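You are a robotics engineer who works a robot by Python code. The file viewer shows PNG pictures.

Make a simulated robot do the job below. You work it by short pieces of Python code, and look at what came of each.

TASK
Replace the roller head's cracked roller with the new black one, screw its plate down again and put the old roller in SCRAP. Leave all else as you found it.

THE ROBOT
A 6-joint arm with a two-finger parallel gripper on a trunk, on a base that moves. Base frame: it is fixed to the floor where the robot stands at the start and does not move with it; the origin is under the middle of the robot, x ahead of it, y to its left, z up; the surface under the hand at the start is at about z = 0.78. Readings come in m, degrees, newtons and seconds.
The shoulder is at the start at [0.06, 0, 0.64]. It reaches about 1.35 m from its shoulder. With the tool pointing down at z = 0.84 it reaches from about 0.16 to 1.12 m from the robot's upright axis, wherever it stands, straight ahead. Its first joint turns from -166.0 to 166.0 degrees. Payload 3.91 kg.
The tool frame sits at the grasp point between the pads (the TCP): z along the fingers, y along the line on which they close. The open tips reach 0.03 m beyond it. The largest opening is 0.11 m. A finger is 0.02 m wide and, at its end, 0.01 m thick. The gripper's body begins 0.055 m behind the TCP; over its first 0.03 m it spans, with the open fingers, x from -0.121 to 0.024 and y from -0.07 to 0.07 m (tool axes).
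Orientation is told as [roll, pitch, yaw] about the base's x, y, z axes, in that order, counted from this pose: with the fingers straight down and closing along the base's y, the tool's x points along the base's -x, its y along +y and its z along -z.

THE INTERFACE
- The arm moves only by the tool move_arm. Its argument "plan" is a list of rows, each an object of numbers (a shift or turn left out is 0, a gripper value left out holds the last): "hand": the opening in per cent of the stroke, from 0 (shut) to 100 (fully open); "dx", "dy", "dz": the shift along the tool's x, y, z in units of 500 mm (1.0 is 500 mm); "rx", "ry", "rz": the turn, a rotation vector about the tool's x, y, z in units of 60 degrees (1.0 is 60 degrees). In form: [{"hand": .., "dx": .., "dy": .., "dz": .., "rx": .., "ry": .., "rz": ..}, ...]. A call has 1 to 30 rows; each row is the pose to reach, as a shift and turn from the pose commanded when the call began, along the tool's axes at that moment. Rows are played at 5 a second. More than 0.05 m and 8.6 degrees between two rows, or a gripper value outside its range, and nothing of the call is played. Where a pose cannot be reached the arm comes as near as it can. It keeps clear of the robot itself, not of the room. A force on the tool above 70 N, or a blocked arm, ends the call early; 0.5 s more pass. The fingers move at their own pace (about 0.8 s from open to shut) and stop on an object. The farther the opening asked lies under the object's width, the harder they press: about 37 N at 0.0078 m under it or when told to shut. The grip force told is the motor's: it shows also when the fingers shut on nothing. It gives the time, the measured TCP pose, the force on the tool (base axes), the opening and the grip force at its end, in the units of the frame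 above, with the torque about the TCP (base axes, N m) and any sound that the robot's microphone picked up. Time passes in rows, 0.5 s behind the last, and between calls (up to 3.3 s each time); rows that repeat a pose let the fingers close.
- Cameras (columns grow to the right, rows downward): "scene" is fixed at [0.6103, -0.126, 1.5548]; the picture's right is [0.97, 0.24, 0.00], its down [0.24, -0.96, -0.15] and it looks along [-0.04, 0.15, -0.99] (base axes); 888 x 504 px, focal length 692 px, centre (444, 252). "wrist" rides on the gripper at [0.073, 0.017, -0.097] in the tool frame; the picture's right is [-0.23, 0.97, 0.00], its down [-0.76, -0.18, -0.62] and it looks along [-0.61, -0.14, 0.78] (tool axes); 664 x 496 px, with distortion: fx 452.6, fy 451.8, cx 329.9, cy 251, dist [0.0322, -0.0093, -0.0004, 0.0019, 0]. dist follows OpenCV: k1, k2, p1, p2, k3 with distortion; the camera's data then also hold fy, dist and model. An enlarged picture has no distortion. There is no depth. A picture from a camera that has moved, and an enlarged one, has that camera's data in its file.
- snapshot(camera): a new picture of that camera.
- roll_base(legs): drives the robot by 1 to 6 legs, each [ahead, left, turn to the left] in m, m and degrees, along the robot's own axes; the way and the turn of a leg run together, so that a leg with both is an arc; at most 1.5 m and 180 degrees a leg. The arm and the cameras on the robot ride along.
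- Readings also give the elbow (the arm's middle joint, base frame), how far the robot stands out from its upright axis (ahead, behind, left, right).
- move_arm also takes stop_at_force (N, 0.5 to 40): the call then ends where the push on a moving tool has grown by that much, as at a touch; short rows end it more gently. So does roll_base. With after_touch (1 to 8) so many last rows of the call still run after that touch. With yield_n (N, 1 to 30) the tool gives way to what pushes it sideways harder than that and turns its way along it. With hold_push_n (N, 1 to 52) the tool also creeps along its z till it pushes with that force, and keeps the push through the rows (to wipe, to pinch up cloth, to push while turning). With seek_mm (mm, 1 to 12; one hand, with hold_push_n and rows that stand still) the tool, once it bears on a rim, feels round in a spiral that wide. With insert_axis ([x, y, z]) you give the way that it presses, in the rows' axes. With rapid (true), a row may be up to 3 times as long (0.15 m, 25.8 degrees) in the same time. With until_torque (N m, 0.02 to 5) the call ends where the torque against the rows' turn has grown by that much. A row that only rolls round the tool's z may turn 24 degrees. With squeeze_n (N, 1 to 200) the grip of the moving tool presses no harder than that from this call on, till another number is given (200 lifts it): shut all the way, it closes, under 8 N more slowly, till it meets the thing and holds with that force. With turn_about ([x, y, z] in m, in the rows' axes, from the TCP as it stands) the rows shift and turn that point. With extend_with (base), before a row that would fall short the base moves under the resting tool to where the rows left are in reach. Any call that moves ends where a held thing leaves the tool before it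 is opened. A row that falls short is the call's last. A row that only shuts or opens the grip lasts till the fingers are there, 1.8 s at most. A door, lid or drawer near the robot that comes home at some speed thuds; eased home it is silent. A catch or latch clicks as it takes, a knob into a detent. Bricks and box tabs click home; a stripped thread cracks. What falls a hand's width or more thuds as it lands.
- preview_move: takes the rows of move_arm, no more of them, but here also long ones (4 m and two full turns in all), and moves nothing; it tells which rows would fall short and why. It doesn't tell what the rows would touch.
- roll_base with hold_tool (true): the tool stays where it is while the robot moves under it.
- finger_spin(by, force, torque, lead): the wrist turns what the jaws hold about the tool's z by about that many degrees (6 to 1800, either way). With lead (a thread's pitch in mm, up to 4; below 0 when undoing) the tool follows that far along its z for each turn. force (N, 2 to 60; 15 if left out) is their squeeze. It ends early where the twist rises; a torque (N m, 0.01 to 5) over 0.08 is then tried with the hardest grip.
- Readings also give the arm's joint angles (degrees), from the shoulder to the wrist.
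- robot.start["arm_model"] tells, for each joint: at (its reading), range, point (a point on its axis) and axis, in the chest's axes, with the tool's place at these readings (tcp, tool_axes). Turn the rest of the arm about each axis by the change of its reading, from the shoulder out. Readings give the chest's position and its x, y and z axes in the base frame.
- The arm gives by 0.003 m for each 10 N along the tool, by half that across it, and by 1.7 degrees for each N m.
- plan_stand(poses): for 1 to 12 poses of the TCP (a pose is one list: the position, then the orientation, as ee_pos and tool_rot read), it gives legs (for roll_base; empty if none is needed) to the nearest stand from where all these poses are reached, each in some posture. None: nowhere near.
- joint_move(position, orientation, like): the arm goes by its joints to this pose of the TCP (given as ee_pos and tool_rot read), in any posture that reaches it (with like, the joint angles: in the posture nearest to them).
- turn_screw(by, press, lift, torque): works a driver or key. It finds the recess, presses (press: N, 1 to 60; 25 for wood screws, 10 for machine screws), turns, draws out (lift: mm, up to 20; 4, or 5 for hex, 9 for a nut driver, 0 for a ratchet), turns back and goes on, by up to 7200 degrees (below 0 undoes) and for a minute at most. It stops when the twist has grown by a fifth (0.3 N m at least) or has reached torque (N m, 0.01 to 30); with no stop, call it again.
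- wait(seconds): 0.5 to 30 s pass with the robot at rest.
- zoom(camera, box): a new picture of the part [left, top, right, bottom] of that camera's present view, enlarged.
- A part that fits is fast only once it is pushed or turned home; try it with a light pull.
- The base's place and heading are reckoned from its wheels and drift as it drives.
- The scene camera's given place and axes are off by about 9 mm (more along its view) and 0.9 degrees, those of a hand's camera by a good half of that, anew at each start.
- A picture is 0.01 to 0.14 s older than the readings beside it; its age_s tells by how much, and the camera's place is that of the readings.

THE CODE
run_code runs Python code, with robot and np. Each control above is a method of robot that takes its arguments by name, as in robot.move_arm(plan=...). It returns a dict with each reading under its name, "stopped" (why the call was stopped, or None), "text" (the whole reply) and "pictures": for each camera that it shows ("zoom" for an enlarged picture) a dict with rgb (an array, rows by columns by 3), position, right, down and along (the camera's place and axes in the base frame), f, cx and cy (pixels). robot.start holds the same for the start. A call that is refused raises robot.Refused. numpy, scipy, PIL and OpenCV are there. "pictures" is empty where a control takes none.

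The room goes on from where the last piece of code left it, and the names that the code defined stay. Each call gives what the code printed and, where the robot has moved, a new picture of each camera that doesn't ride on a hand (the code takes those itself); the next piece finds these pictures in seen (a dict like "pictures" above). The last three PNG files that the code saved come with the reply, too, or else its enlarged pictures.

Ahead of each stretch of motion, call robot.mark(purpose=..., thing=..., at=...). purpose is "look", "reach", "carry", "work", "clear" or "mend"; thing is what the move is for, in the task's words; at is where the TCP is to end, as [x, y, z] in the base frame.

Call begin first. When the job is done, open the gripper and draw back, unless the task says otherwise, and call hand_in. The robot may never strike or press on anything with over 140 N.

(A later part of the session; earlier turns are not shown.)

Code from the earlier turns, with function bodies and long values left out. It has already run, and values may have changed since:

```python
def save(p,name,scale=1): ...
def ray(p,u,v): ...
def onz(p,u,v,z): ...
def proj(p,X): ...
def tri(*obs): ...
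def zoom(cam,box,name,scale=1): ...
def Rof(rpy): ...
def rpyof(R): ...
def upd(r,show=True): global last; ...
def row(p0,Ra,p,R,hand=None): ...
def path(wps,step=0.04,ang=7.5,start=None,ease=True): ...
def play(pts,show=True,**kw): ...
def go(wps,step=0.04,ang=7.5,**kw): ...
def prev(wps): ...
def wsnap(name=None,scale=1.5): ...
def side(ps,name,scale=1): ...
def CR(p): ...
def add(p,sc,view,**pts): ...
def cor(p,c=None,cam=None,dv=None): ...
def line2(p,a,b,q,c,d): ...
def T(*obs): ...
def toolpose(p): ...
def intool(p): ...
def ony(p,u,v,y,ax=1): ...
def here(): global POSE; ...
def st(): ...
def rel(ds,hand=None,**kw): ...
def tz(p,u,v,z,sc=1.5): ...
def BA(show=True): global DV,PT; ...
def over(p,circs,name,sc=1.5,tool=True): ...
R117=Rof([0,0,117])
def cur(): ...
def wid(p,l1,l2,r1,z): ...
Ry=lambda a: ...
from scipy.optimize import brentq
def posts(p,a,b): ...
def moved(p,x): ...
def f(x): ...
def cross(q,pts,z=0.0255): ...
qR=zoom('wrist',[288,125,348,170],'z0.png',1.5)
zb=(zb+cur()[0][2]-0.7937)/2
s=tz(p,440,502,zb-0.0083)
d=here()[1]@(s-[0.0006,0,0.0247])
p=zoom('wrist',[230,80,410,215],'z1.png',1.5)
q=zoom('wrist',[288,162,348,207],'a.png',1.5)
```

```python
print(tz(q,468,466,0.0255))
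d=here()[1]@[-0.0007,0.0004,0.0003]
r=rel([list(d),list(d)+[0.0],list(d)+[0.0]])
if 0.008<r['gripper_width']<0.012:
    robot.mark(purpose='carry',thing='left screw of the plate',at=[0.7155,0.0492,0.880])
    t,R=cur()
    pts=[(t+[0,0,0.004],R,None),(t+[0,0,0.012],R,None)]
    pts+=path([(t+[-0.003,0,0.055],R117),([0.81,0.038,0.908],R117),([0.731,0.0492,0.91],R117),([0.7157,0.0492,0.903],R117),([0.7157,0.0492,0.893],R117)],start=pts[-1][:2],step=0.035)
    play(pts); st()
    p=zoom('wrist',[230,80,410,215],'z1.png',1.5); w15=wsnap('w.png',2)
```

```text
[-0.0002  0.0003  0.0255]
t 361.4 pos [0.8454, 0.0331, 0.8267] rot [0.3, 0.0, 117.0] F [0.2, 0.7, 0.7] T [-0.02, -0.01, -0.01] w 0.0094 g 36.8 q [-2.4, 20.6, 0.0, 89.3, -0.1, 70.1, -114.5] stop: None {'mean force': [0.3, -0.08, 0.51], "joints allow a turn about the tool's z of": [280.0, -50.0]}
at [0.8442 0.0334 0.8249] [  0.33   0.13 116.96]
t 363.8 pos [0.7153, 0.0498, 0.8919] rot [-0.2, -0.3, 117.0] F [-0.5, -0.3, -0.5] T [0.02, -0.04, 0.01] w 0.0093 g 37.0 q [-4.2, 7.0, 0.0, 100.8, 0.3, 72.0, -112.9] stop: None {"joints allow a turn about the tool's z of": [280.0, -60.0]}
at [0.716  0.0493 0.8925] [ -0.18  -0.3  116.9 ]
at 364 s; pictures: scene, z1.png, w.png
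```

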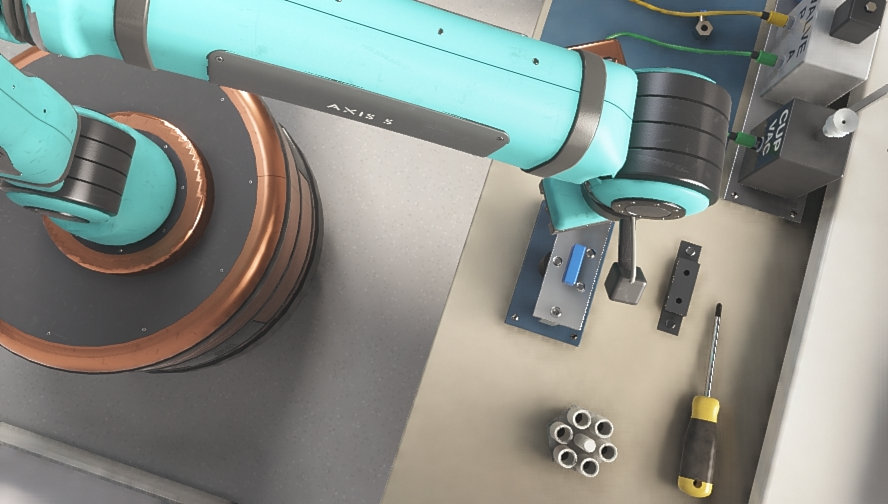

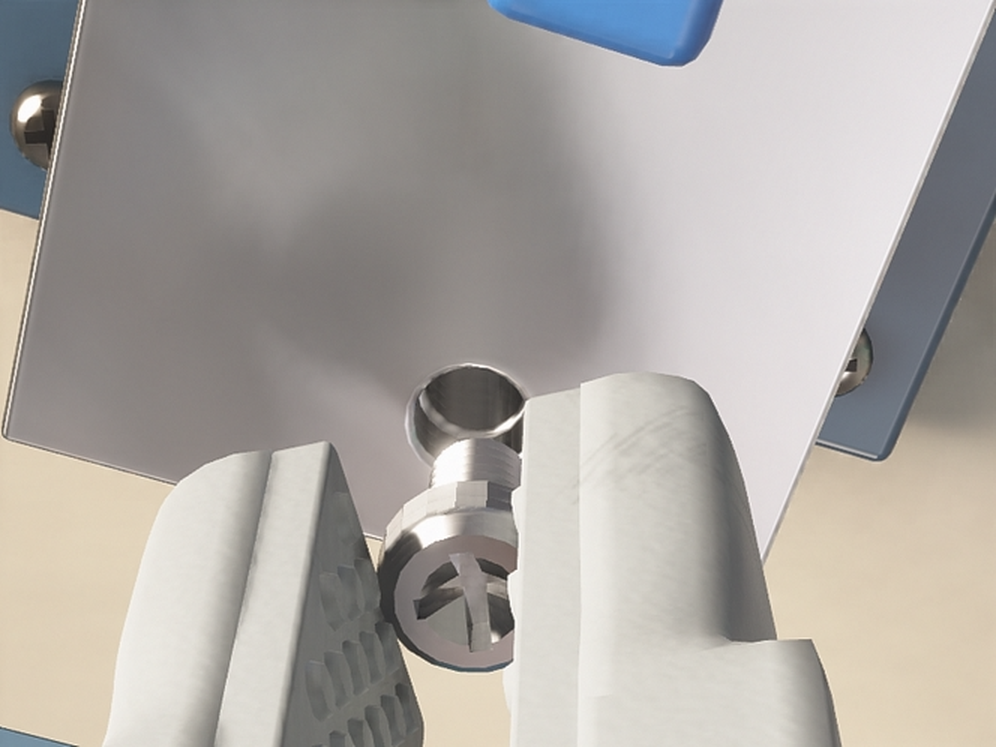

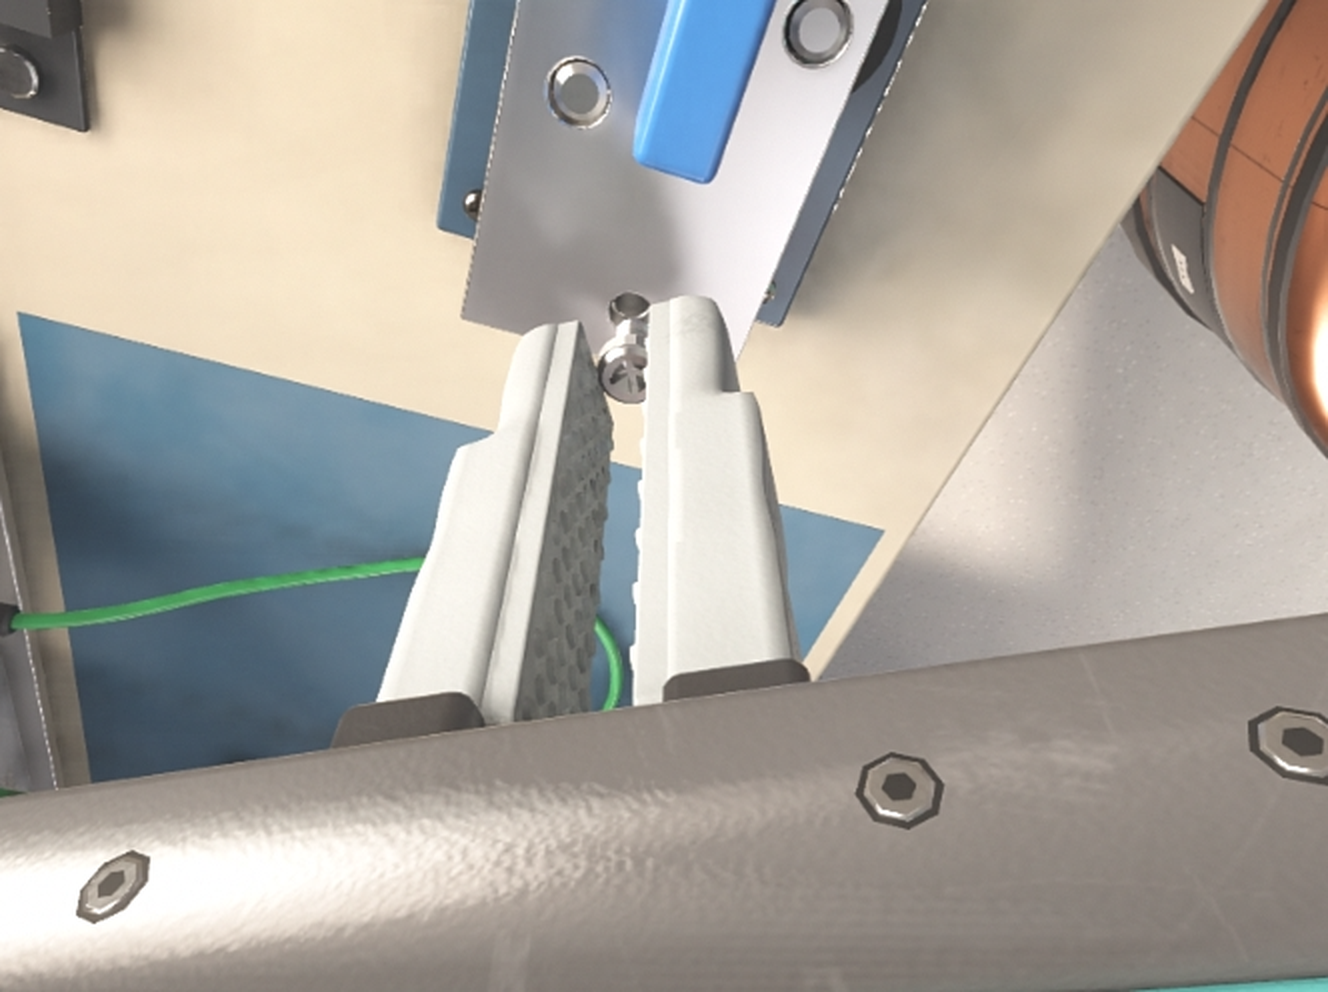

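```python
zp=brentq(lambda z:wid(p,(79,0),(3,436),(930,150),z)-0.0488,0.02,0.08); print(zp,tz(p,469,422,zp),tz(p,470,602,0.0252))
x,y=0.0007,0.0001
r=rel([[x,y,-z] for z in (0.003,0.0055,0.007,0.008,0.009,0.010,0.011,0.012,0.013,0.014,0.015,0.016)],stop_at_force=3)
p=zoom('wrist',[230,80,410,215],'z1.png',1.5)
```

```text
0.04759627029870321 [ 0.     -0.0009  0.0476] [0.0004 0.0001 0.0252]
t 366.4 pos [0.716, 0.0478, 0.8801] rot [-0.1, -0.3, 117.0] F [0.5, -0.4, 1.4] T [0.01, 0.06, 0.02] w 0.0094 g 36.9 q [-4.1, 7.4, 0.0, 101.6, 0.4, 70.9, -113.0] stop: stopped in row 10: the force on the tool changed by as much as was asked; the commanded pose now lies on the row's line, as far along as the tool got {"joints allow a turn about the tool's z of": [280.0, -60.0], 'stopped in row 10': "the force on the tool changed by as much as was asked; the commanded pose now lies on the row's line, as far along as the tool got"}
at [0.7162 0.0474 0.8794] [ -0.01  -0.34 117.  ]
at 366 s; pictures: scene, z1.png
```

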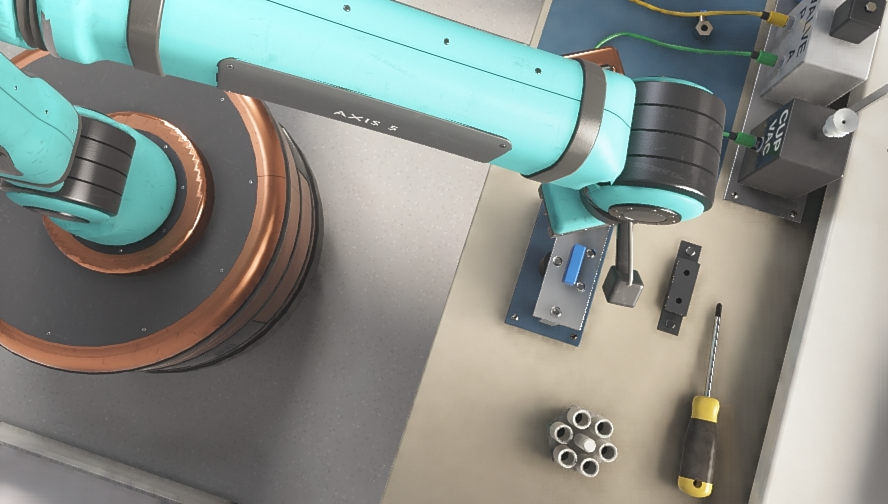

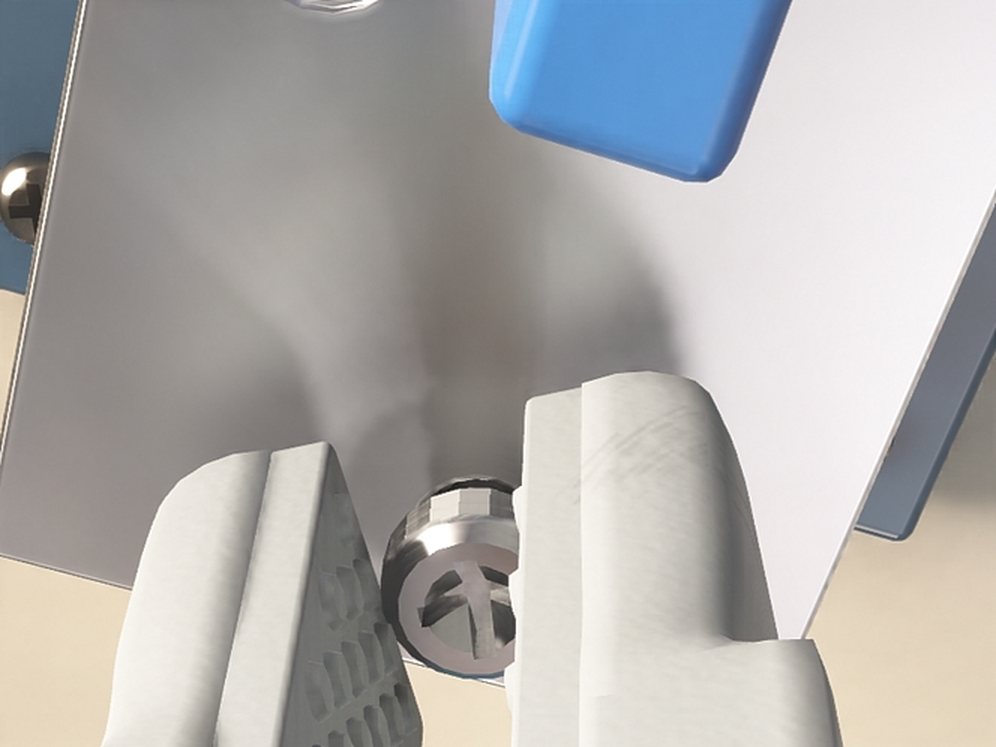

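```python
robot.mark(purpose='work',thing='left screw of the plate',at=[0.716,0.0485,0.8755])
r=upd(robot.finger_spin(by=1440,force=20,lead=1.0)); st()
p=zoom('wrist',[230,80,410,215],'z1.png',1.5); q=zoom('wrist',[288,162,348,207],'a.png',1.5)
```

```text
t 420.6 pos [0.7157, 0.0495, 0.8779] rot [0.3, 0.3, -63.6] F [0.5, 1.0, 0.3] T [0.0, 0.02, -0.02] w 0.018 g 0.1 q [-4.1, 7.3, 0.0, 101.9, 0.5, 70.5, 67.5] stop: None {'mean force': [0.5, 0.49, -0.78], 'fingers rolled': 1440.0, 'strokes': 9}
at [0.715  0.0494 0.8766] [  0.31   0.32 -63.65]
at 421 s; pictures: scene, z1.png, a.png
```

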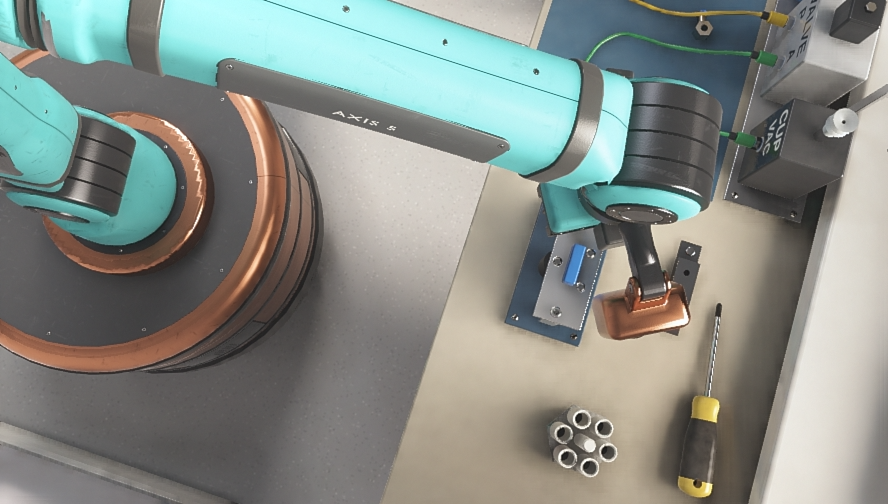

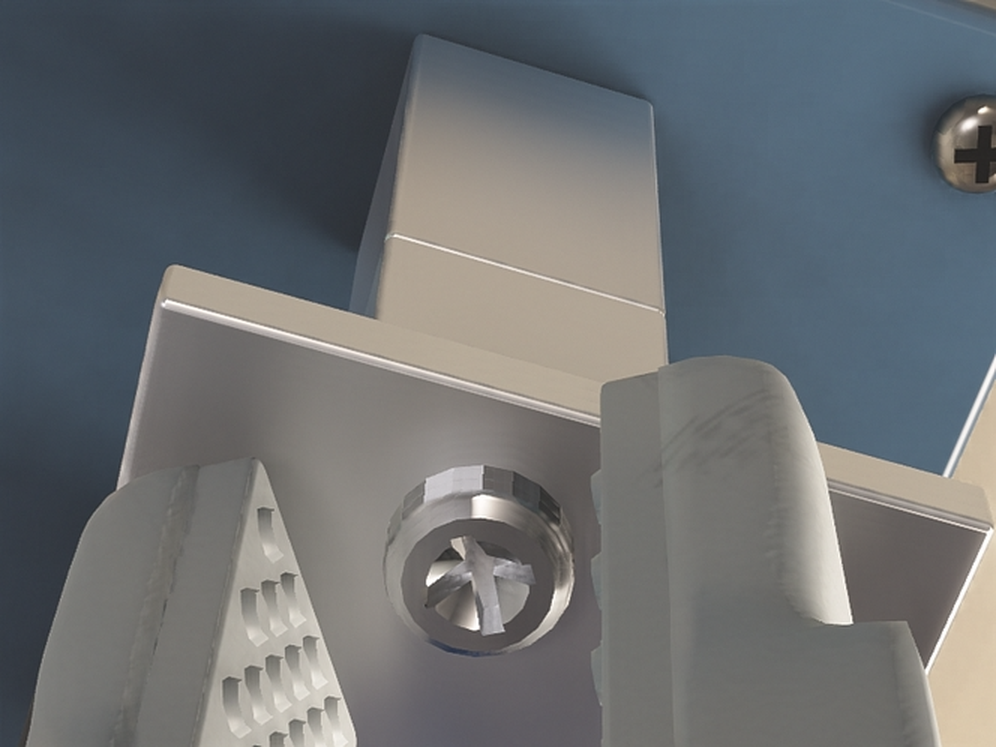

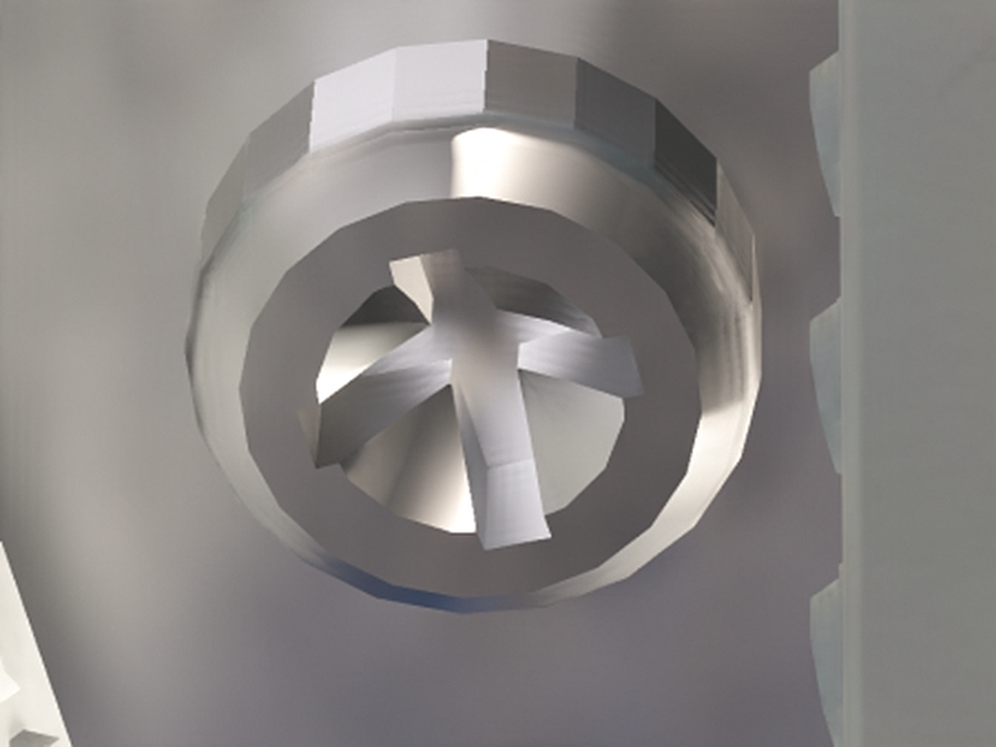

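```python
zp=brentq(lambda z:np.linalg.norm(tz(p,163,302,z)-tz(p,991,530,z))-0.0482,0.02,0.08); print(zp,tz(p,479,586,zp-0.004),(tz(p,163,302,zp)+tz(p,991,530,zp))/2)
d=here()[1]@[0.0002,0.0004,0.001]
r=rel([list(d)])
r=upd(robot.finger_spin(by=260,force=37,torque=0.1,lead=1.0)); st()
p=zoom('wrist',[230,80,410,215],'z1.png',1.5); q=zoom('wrist',[288,162,348,207],'a.png',1.5)
```

```text
0.03233498734664693 [-0.0005  0.0003  0.0283] [0.0062 0.0082 0.0323]
t 421.4 pos [0.7159, 0.0488, 0.8752] rot [0.2, 0.4, -63.5] F [0.2, -0.2, 0.0] T [-0.02, 0.01, 0.0] w 0.018 g 0.1 q [-4.2, 7.4, 0.0, 102.0, 0.5, 70.3, 67.6] stop: None {"joints allow a turn about the tool's z of": [100.0, -240.0]}
at [0.7158 0.0514 0.8741] [  0.24   0.42 -63.56]
t 427.5 pos [0.7156, 0.0483, 0.8752] rot [-0.3, 0.5, -81.2] F [-0.5, -0.6, 0.4] T [0.0, 0.0, 0.0] w 0.0173 g 0.0 q [-4.2, 7.5, 0.0, 101.9, 0.5, 70.6, 85.1] stop: the twist at the wrist rose to the torque asked for {'mean force': [0.25, 0.43, 1.08], 'fingers rolled': 3.0, 'strokes': 2}
at [0.7159 0.0497 0.8747] [ -0.22   0.58 -81.17]
at 428 s; pictures: scene, z1.png, a.png
```

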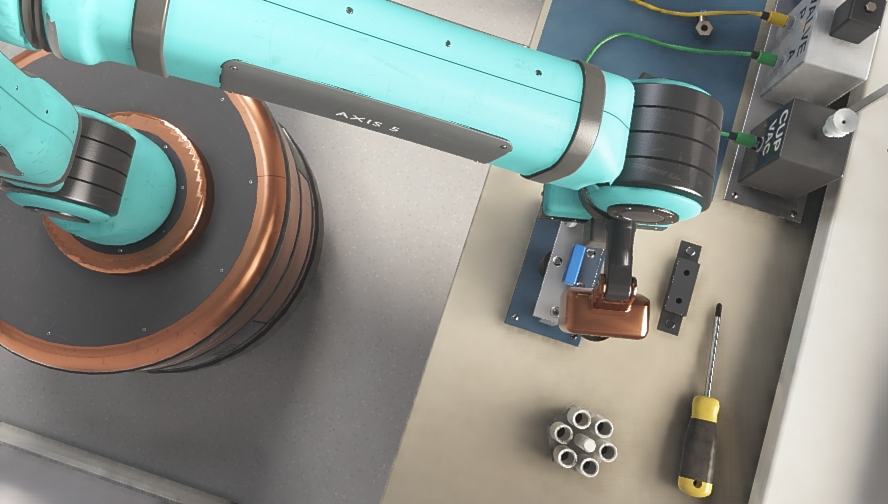

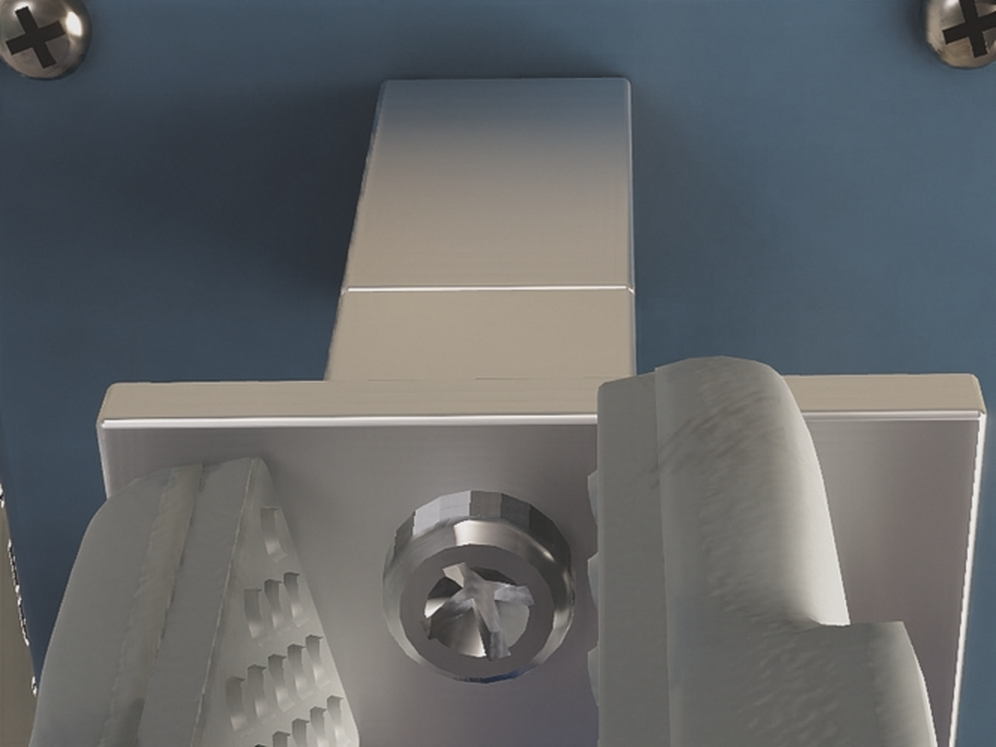

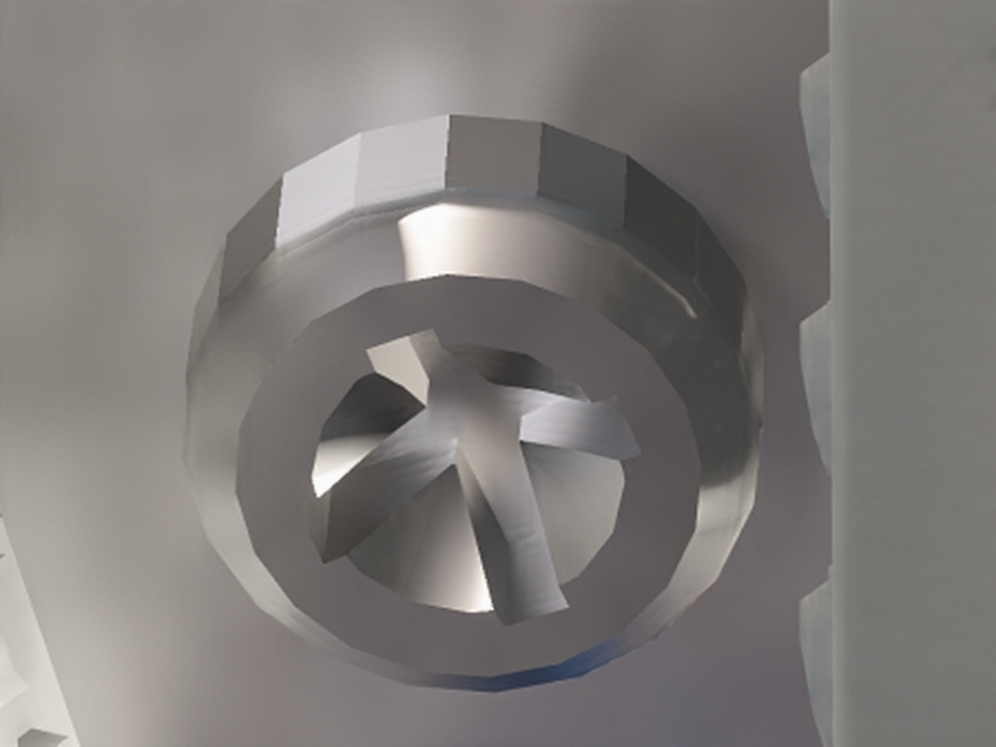

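```python
print(cross(q,[(400,338),(629,424),(537,617),(313,534)]))
b=dict(dx=-0.0003/0.5,dy=0.0002/0.5)
r=upd(robot.move_arm(plan=[dict(b,hand=0),dict(b,hand=0),dict(b,hand=0)]+[dict(b,hand=0,rz=a/60) for a in (5,11,17,23,28,32,36,40,44)],until_torque=0.3))
q=zoom('wrist',[288,162,348,207],'a.png',1.5); st()
```

```text
[17.6, 17.8]
t 431.1 pos [0.7163, 0.0484, 0.8752] rot [-0.4, 0.2, -124.8] F [1.4, 0.7, 1.1] T [0.03, -0.07, 0.07] w 0.0094 g 37.1 q [-4.2, 7.5, 0.0, 101.9, 0.5, 70.6, 128.8] stop: None {"joints allow a turn about the tool's z of": [40.0, -300.0]}
at [0.7156 0.0497 0.8755] [  -0.52    0.19 -124.89]
at 431 s; pictures: scene, a.png
```

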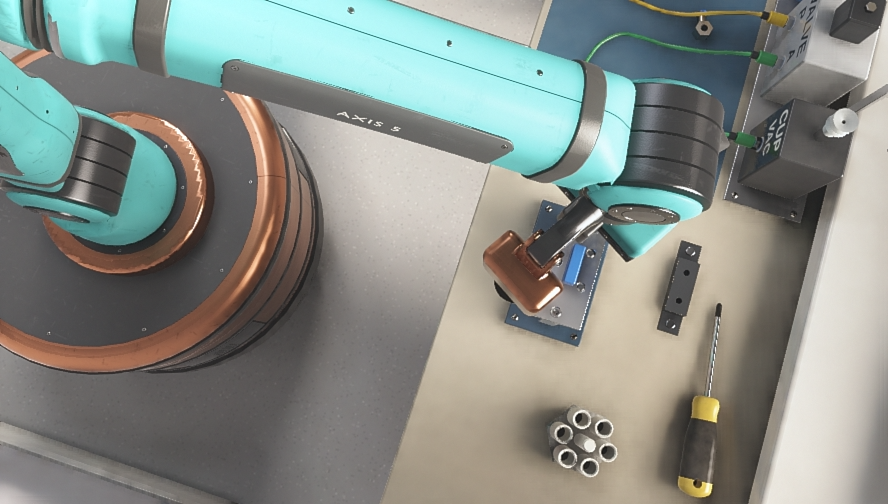

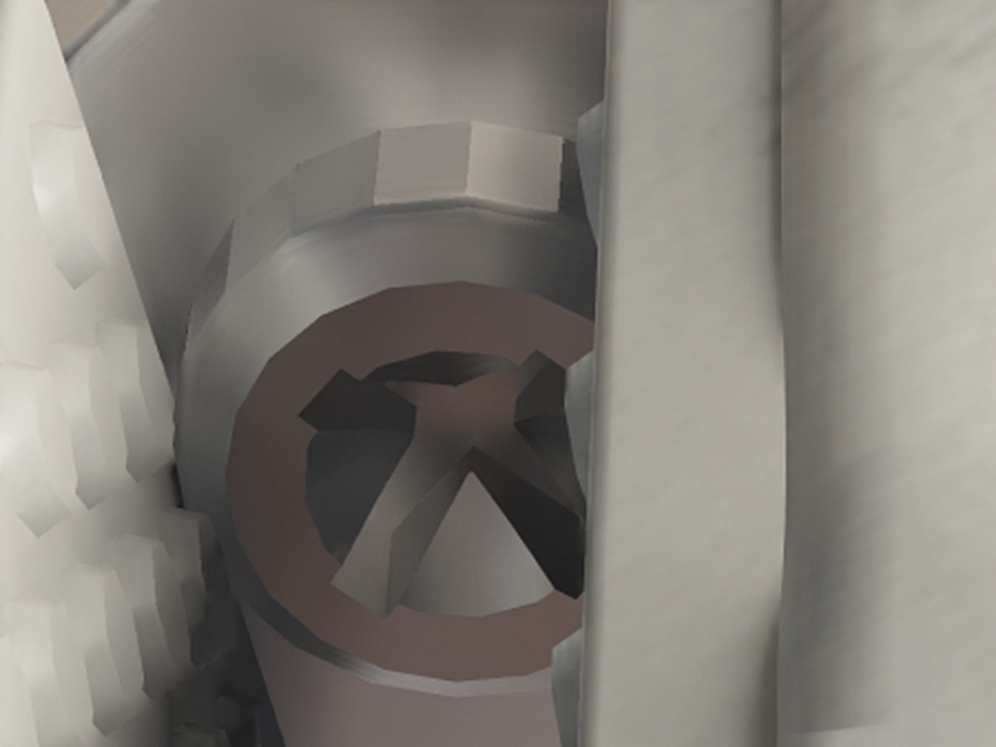

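```python
def ang(q,a,b,z=0.0255):
    v=toolpose(q)[1]@(tz(q,*b,z)-tz(q,*a,z)); return round(float(np.degrees(np.arctan2(v[1],v[0]))%90),1)
print(ang(q,(299,415),(575,598)),ang(q,(538,350),(332,581)))
r=upd(robot.move_arm(plan=[dict(hand=0,rz=a/60) for a in np.arange(3,36.1,3)],until_torque=0.3))
q=zoom('wrist',[288,162,348,207],'a.png',1.5); st()
```

```text
3.9 3.8
t 433.9 pos [0.717, 0.0495, 0.8753] rot [-0.1, 0.0, -160.6] F [0.8, -2.6, 0.4] T [-0.1, -0.07, 0.07] w 0.0094 g 37.0 q [-4.3, 7.5, 0.0, 102.0, 0.2, 70.4, 164.7] stop: None {"joints allow a turn about the tool's z of": [0.0, -330.0]}
at [0.7162 0.0482 0.874 ] [  -0.2     0.01 -160.56]
at 434 s; pictures: scene, a.png
```

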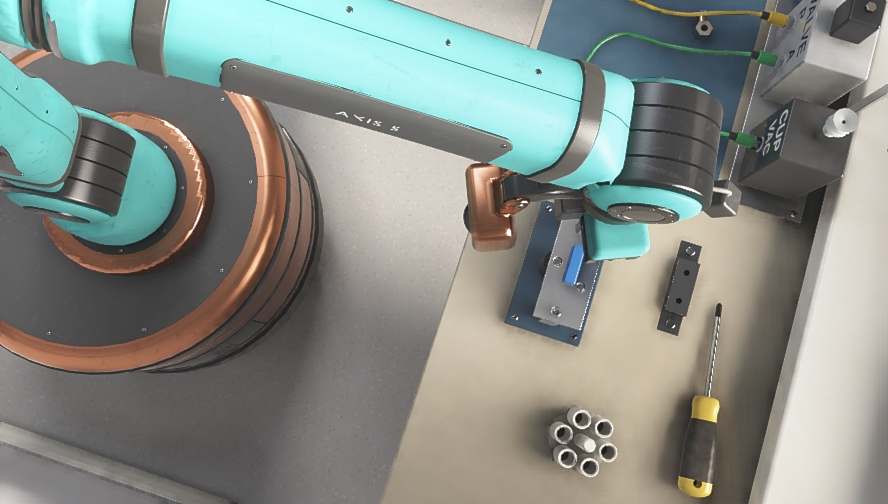

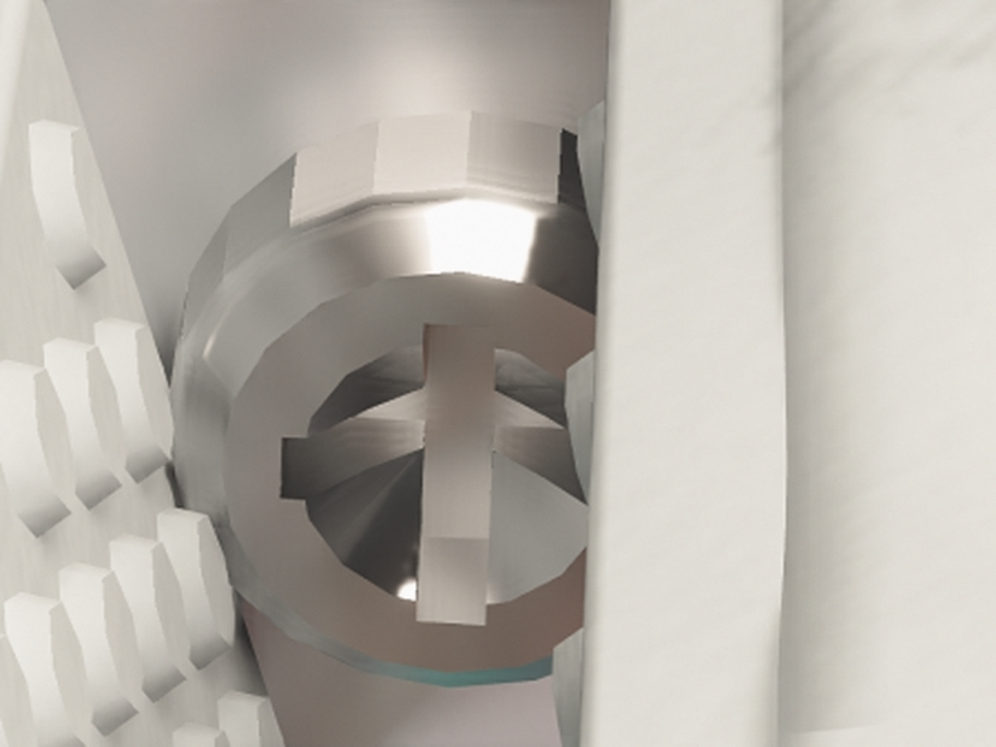

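```python
print(ang(q,(459,324),(451,623)), tz(q,455,474,0.0255))
R=here()[1]; v=R.T@np.array([0,-0.0003,0.0002])/0.5
r=upd(robot.move_arm(plan=[dict(hand=16.5)]+[dict(hand=16.5,rz=-a/60) for a in (10,32,55,78,100,115,120)]))
q=zoom('wrist',[288,162,348,207],'a0.png',1.5)
r=upd(robot.move_arm(plan=[dict(hand=0),dict(hand=0)]+[dict(hand=0,rz=a/60) for a in (5,11,17,23,28)],until_torque=0.3))
q2=zoom('wrist',[288,162,348,207],'a.png',1.5); st()
```

```text
3.8 [-0.0003  0.0001  0.0255]
t 436.3 pos [0.7166, 0.0499, 0.8754] rot [0.4, 0.5, -41.1] F [-0.3, -0.2, 2.3] T [0.03, 0.05, -0.03] w 0.0184 g 0.0 q [-4.2, 7.5, 0.0, 102.0, 0.6, 70.3, 45.1] stop: None {"joints allow a turn about the tool's z of": [120.0, -210.0]}
t 438.5 pos [0.7165, 0.0495, 0.8753] rot [-0.1, 0.3, -68.9] F [-2.2, -3.8, 0.1] T [-0.11, 0.09, 0.07] w 0.0092 g 36.9 q [-4.3, 7.5, 0.0, 101.9, 0.2, 70.5, 73.1] stop: None {"joints allow a turn about the tool's z of": [100.0, -240.0]}
at [0.7158 0.0487 0.8746] [ -0.09   0.3  -68.95]
at 438 s; pictures: scene, a0.png, a.png
```

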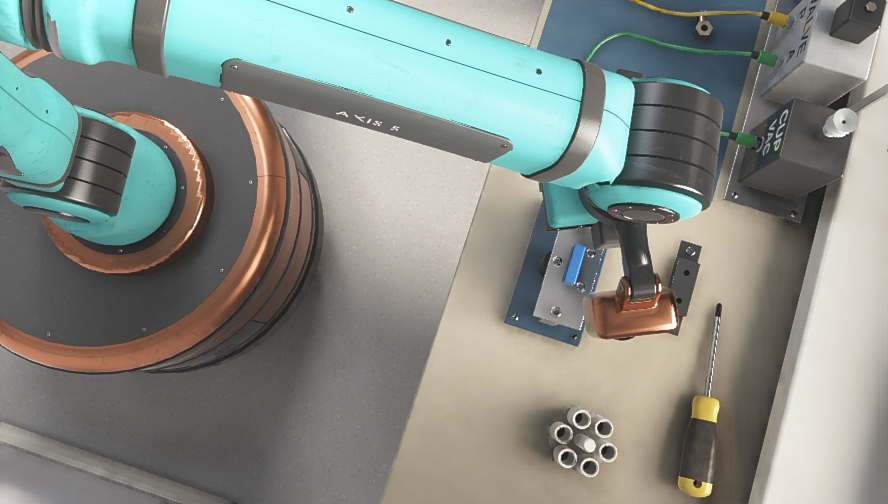

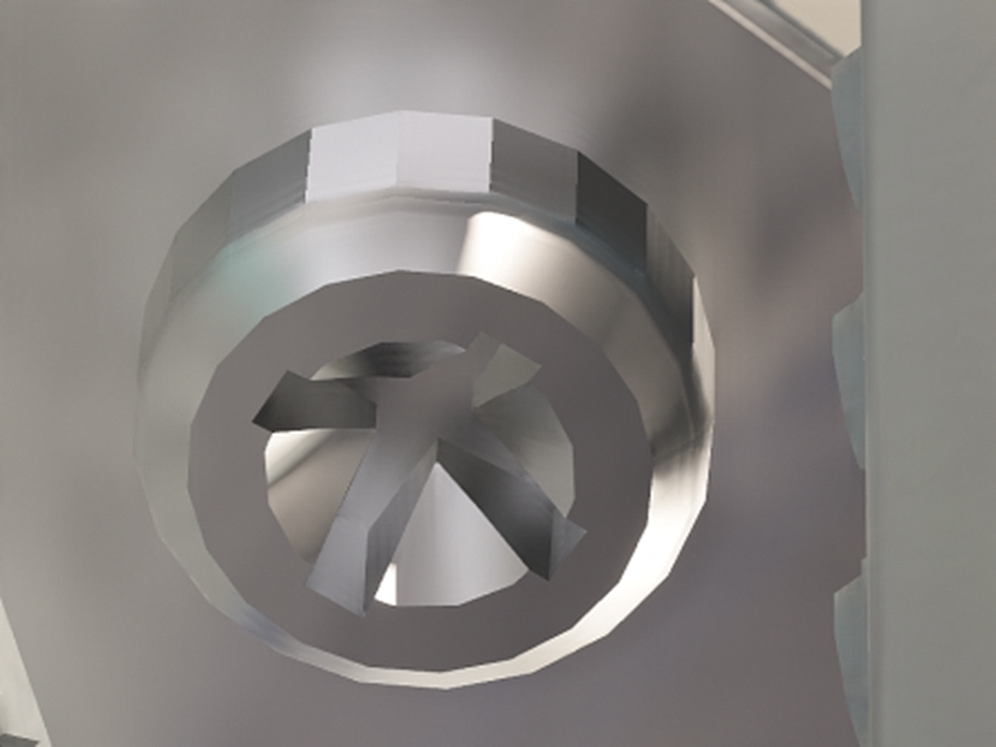

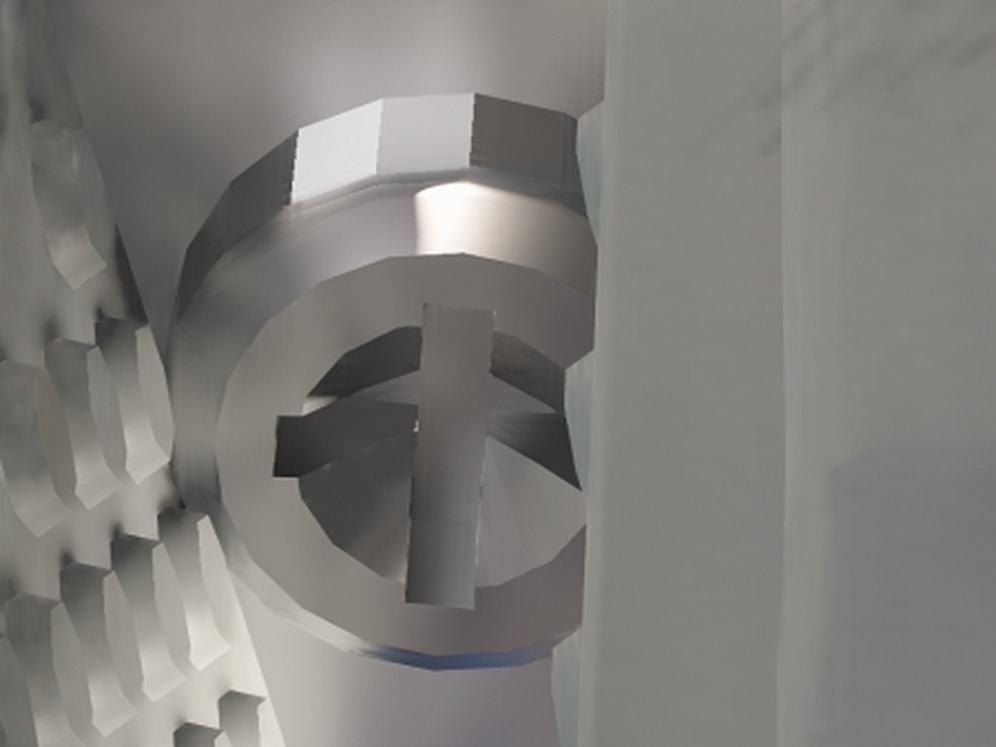

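```python
print(ang(q2,(459,307),(439,605)))
robot.mark(purpose='clear',thing='left screw of the plate',at=[0.716,0.049,0.92])
r=rel([[0,0,0],[0,0,0],[0,0,0.006],[0,0,0.026],[0,0,0.045]],hand=0.03)
w16=wsnap('w.png',2); e1=zoom('wrist',[210,20,450,200],'z1.png',2)
```

```text
3.4
t 440.6 pos [0.7165, 0.0486, 0.9202] rot [-0.1, 0.6, -69.1] F [-0.1, -1.2, 0.0] T [-0.02, 0.01, -0.01] w 0.0306 g 0.0 q [-4.1, 6.6, 0.0, 98.4, 0.6, 75.1, 72.9] stop: None {"joints allow a turn about the tool's z of": [100.0, -240.0]}
at [0.7156 0.0473 0.919 ] [ -0.07   0.58 -69.02]
at 441 s; pictures: scene, w.png, z1.png
```

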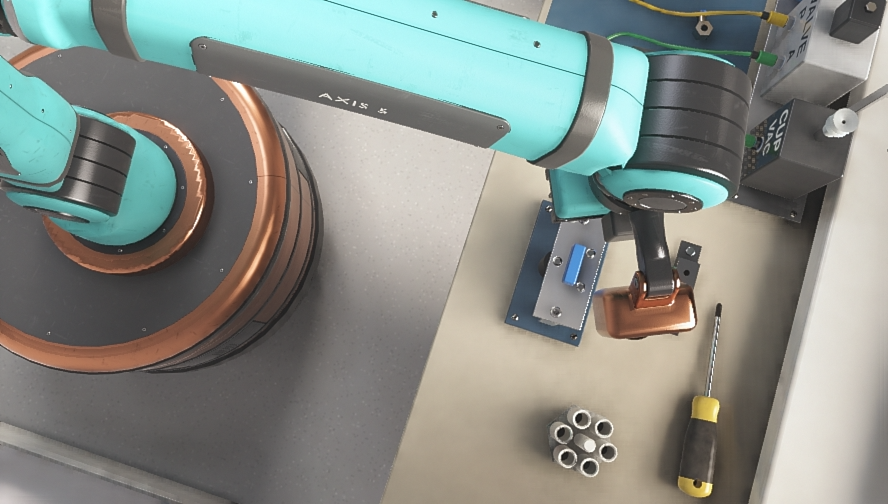

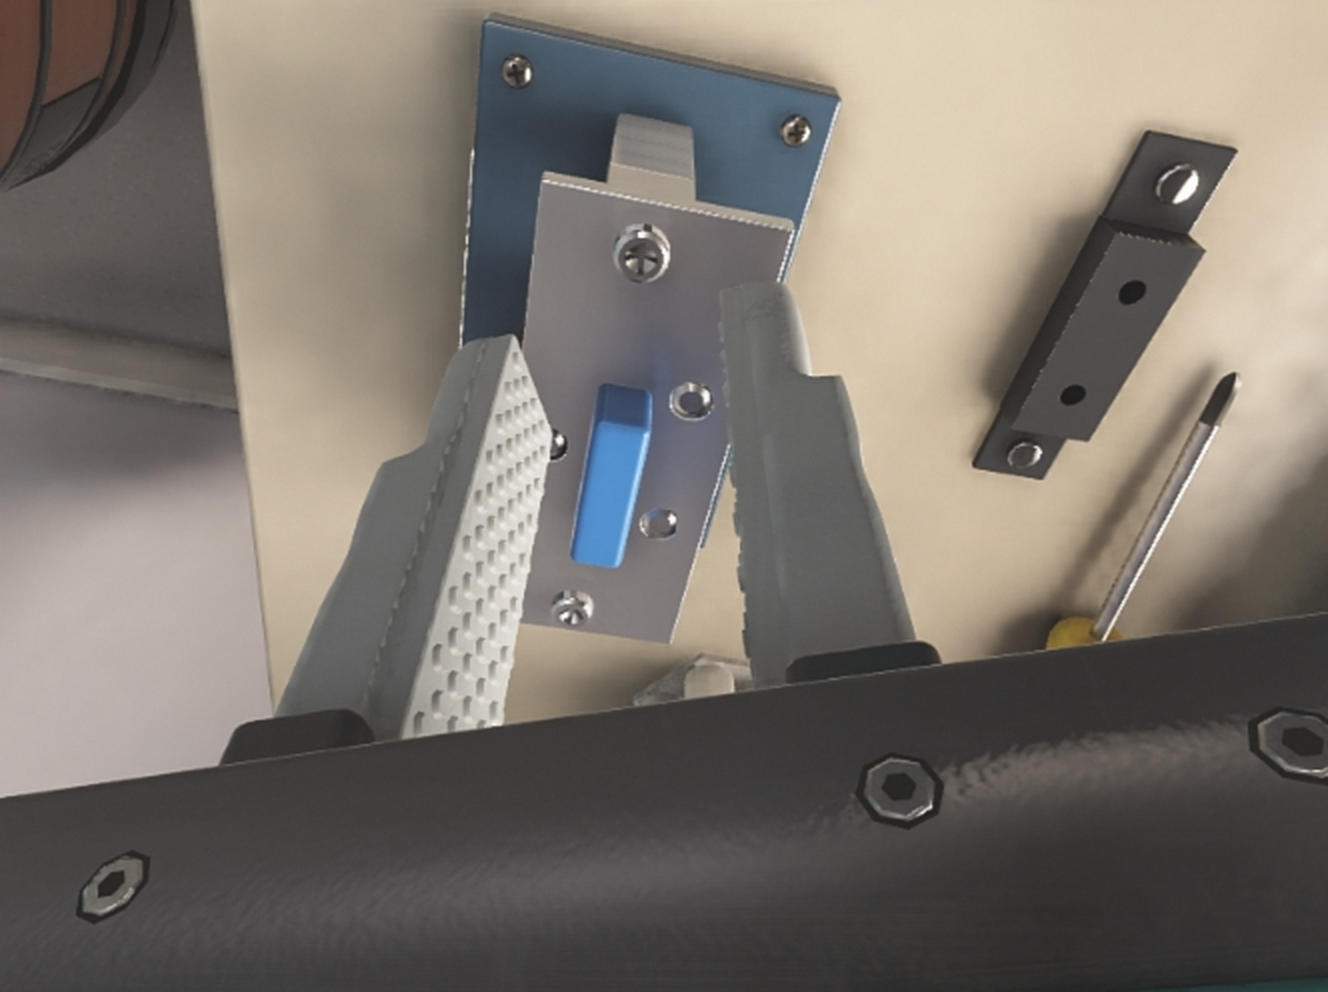

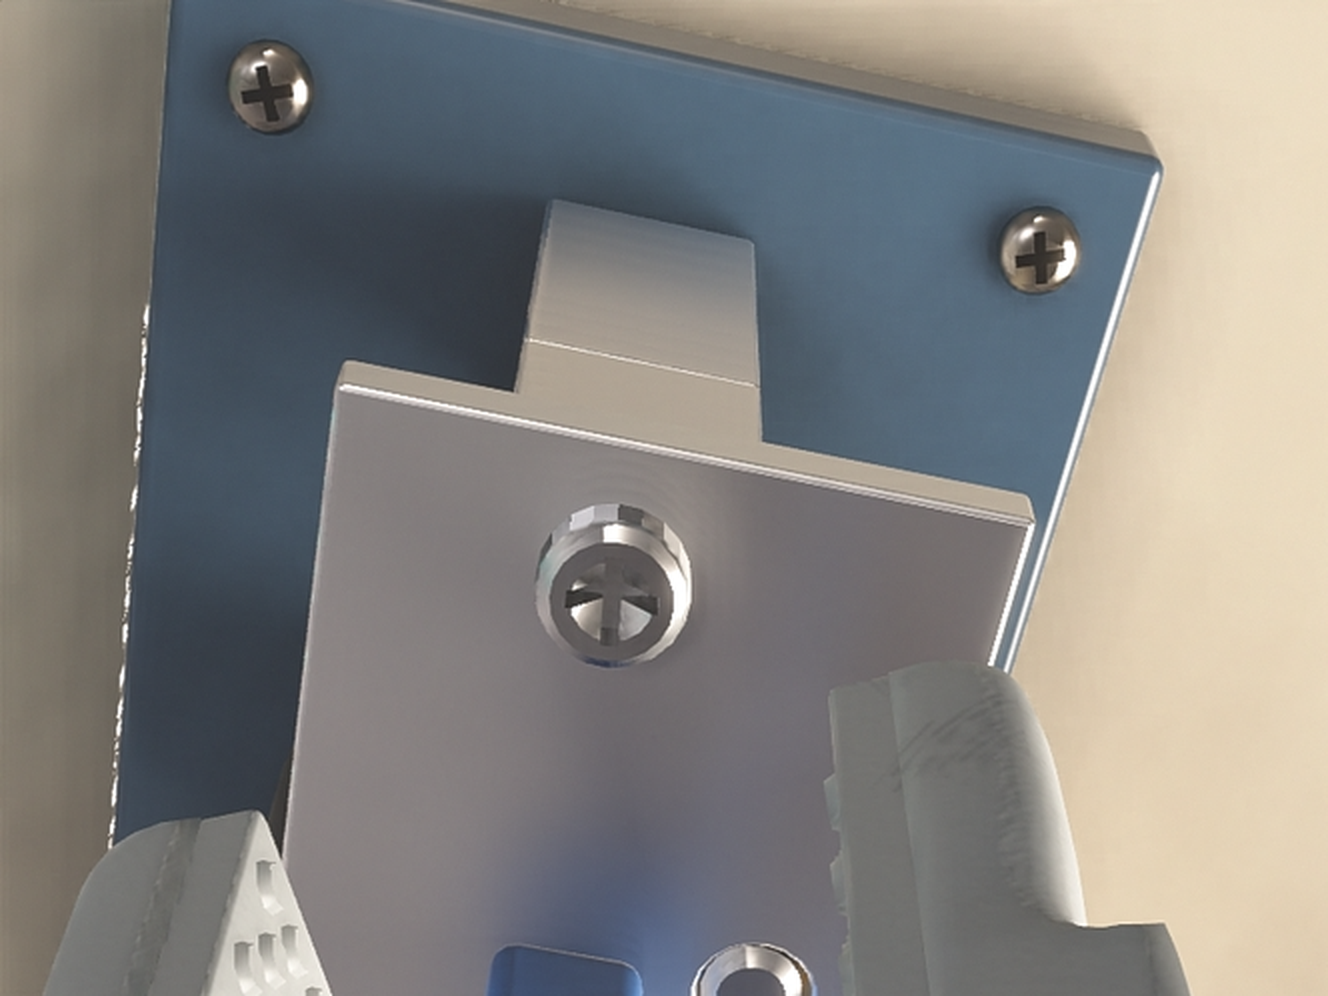

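```python
e2=zoom('wrist',[220,180,420,330],'z1.png',2); e3=zoom('wrist',[420,60,664,243],'z2.png',2)
```

```text
at 441 s; pictures: z1.png, z2.png
```

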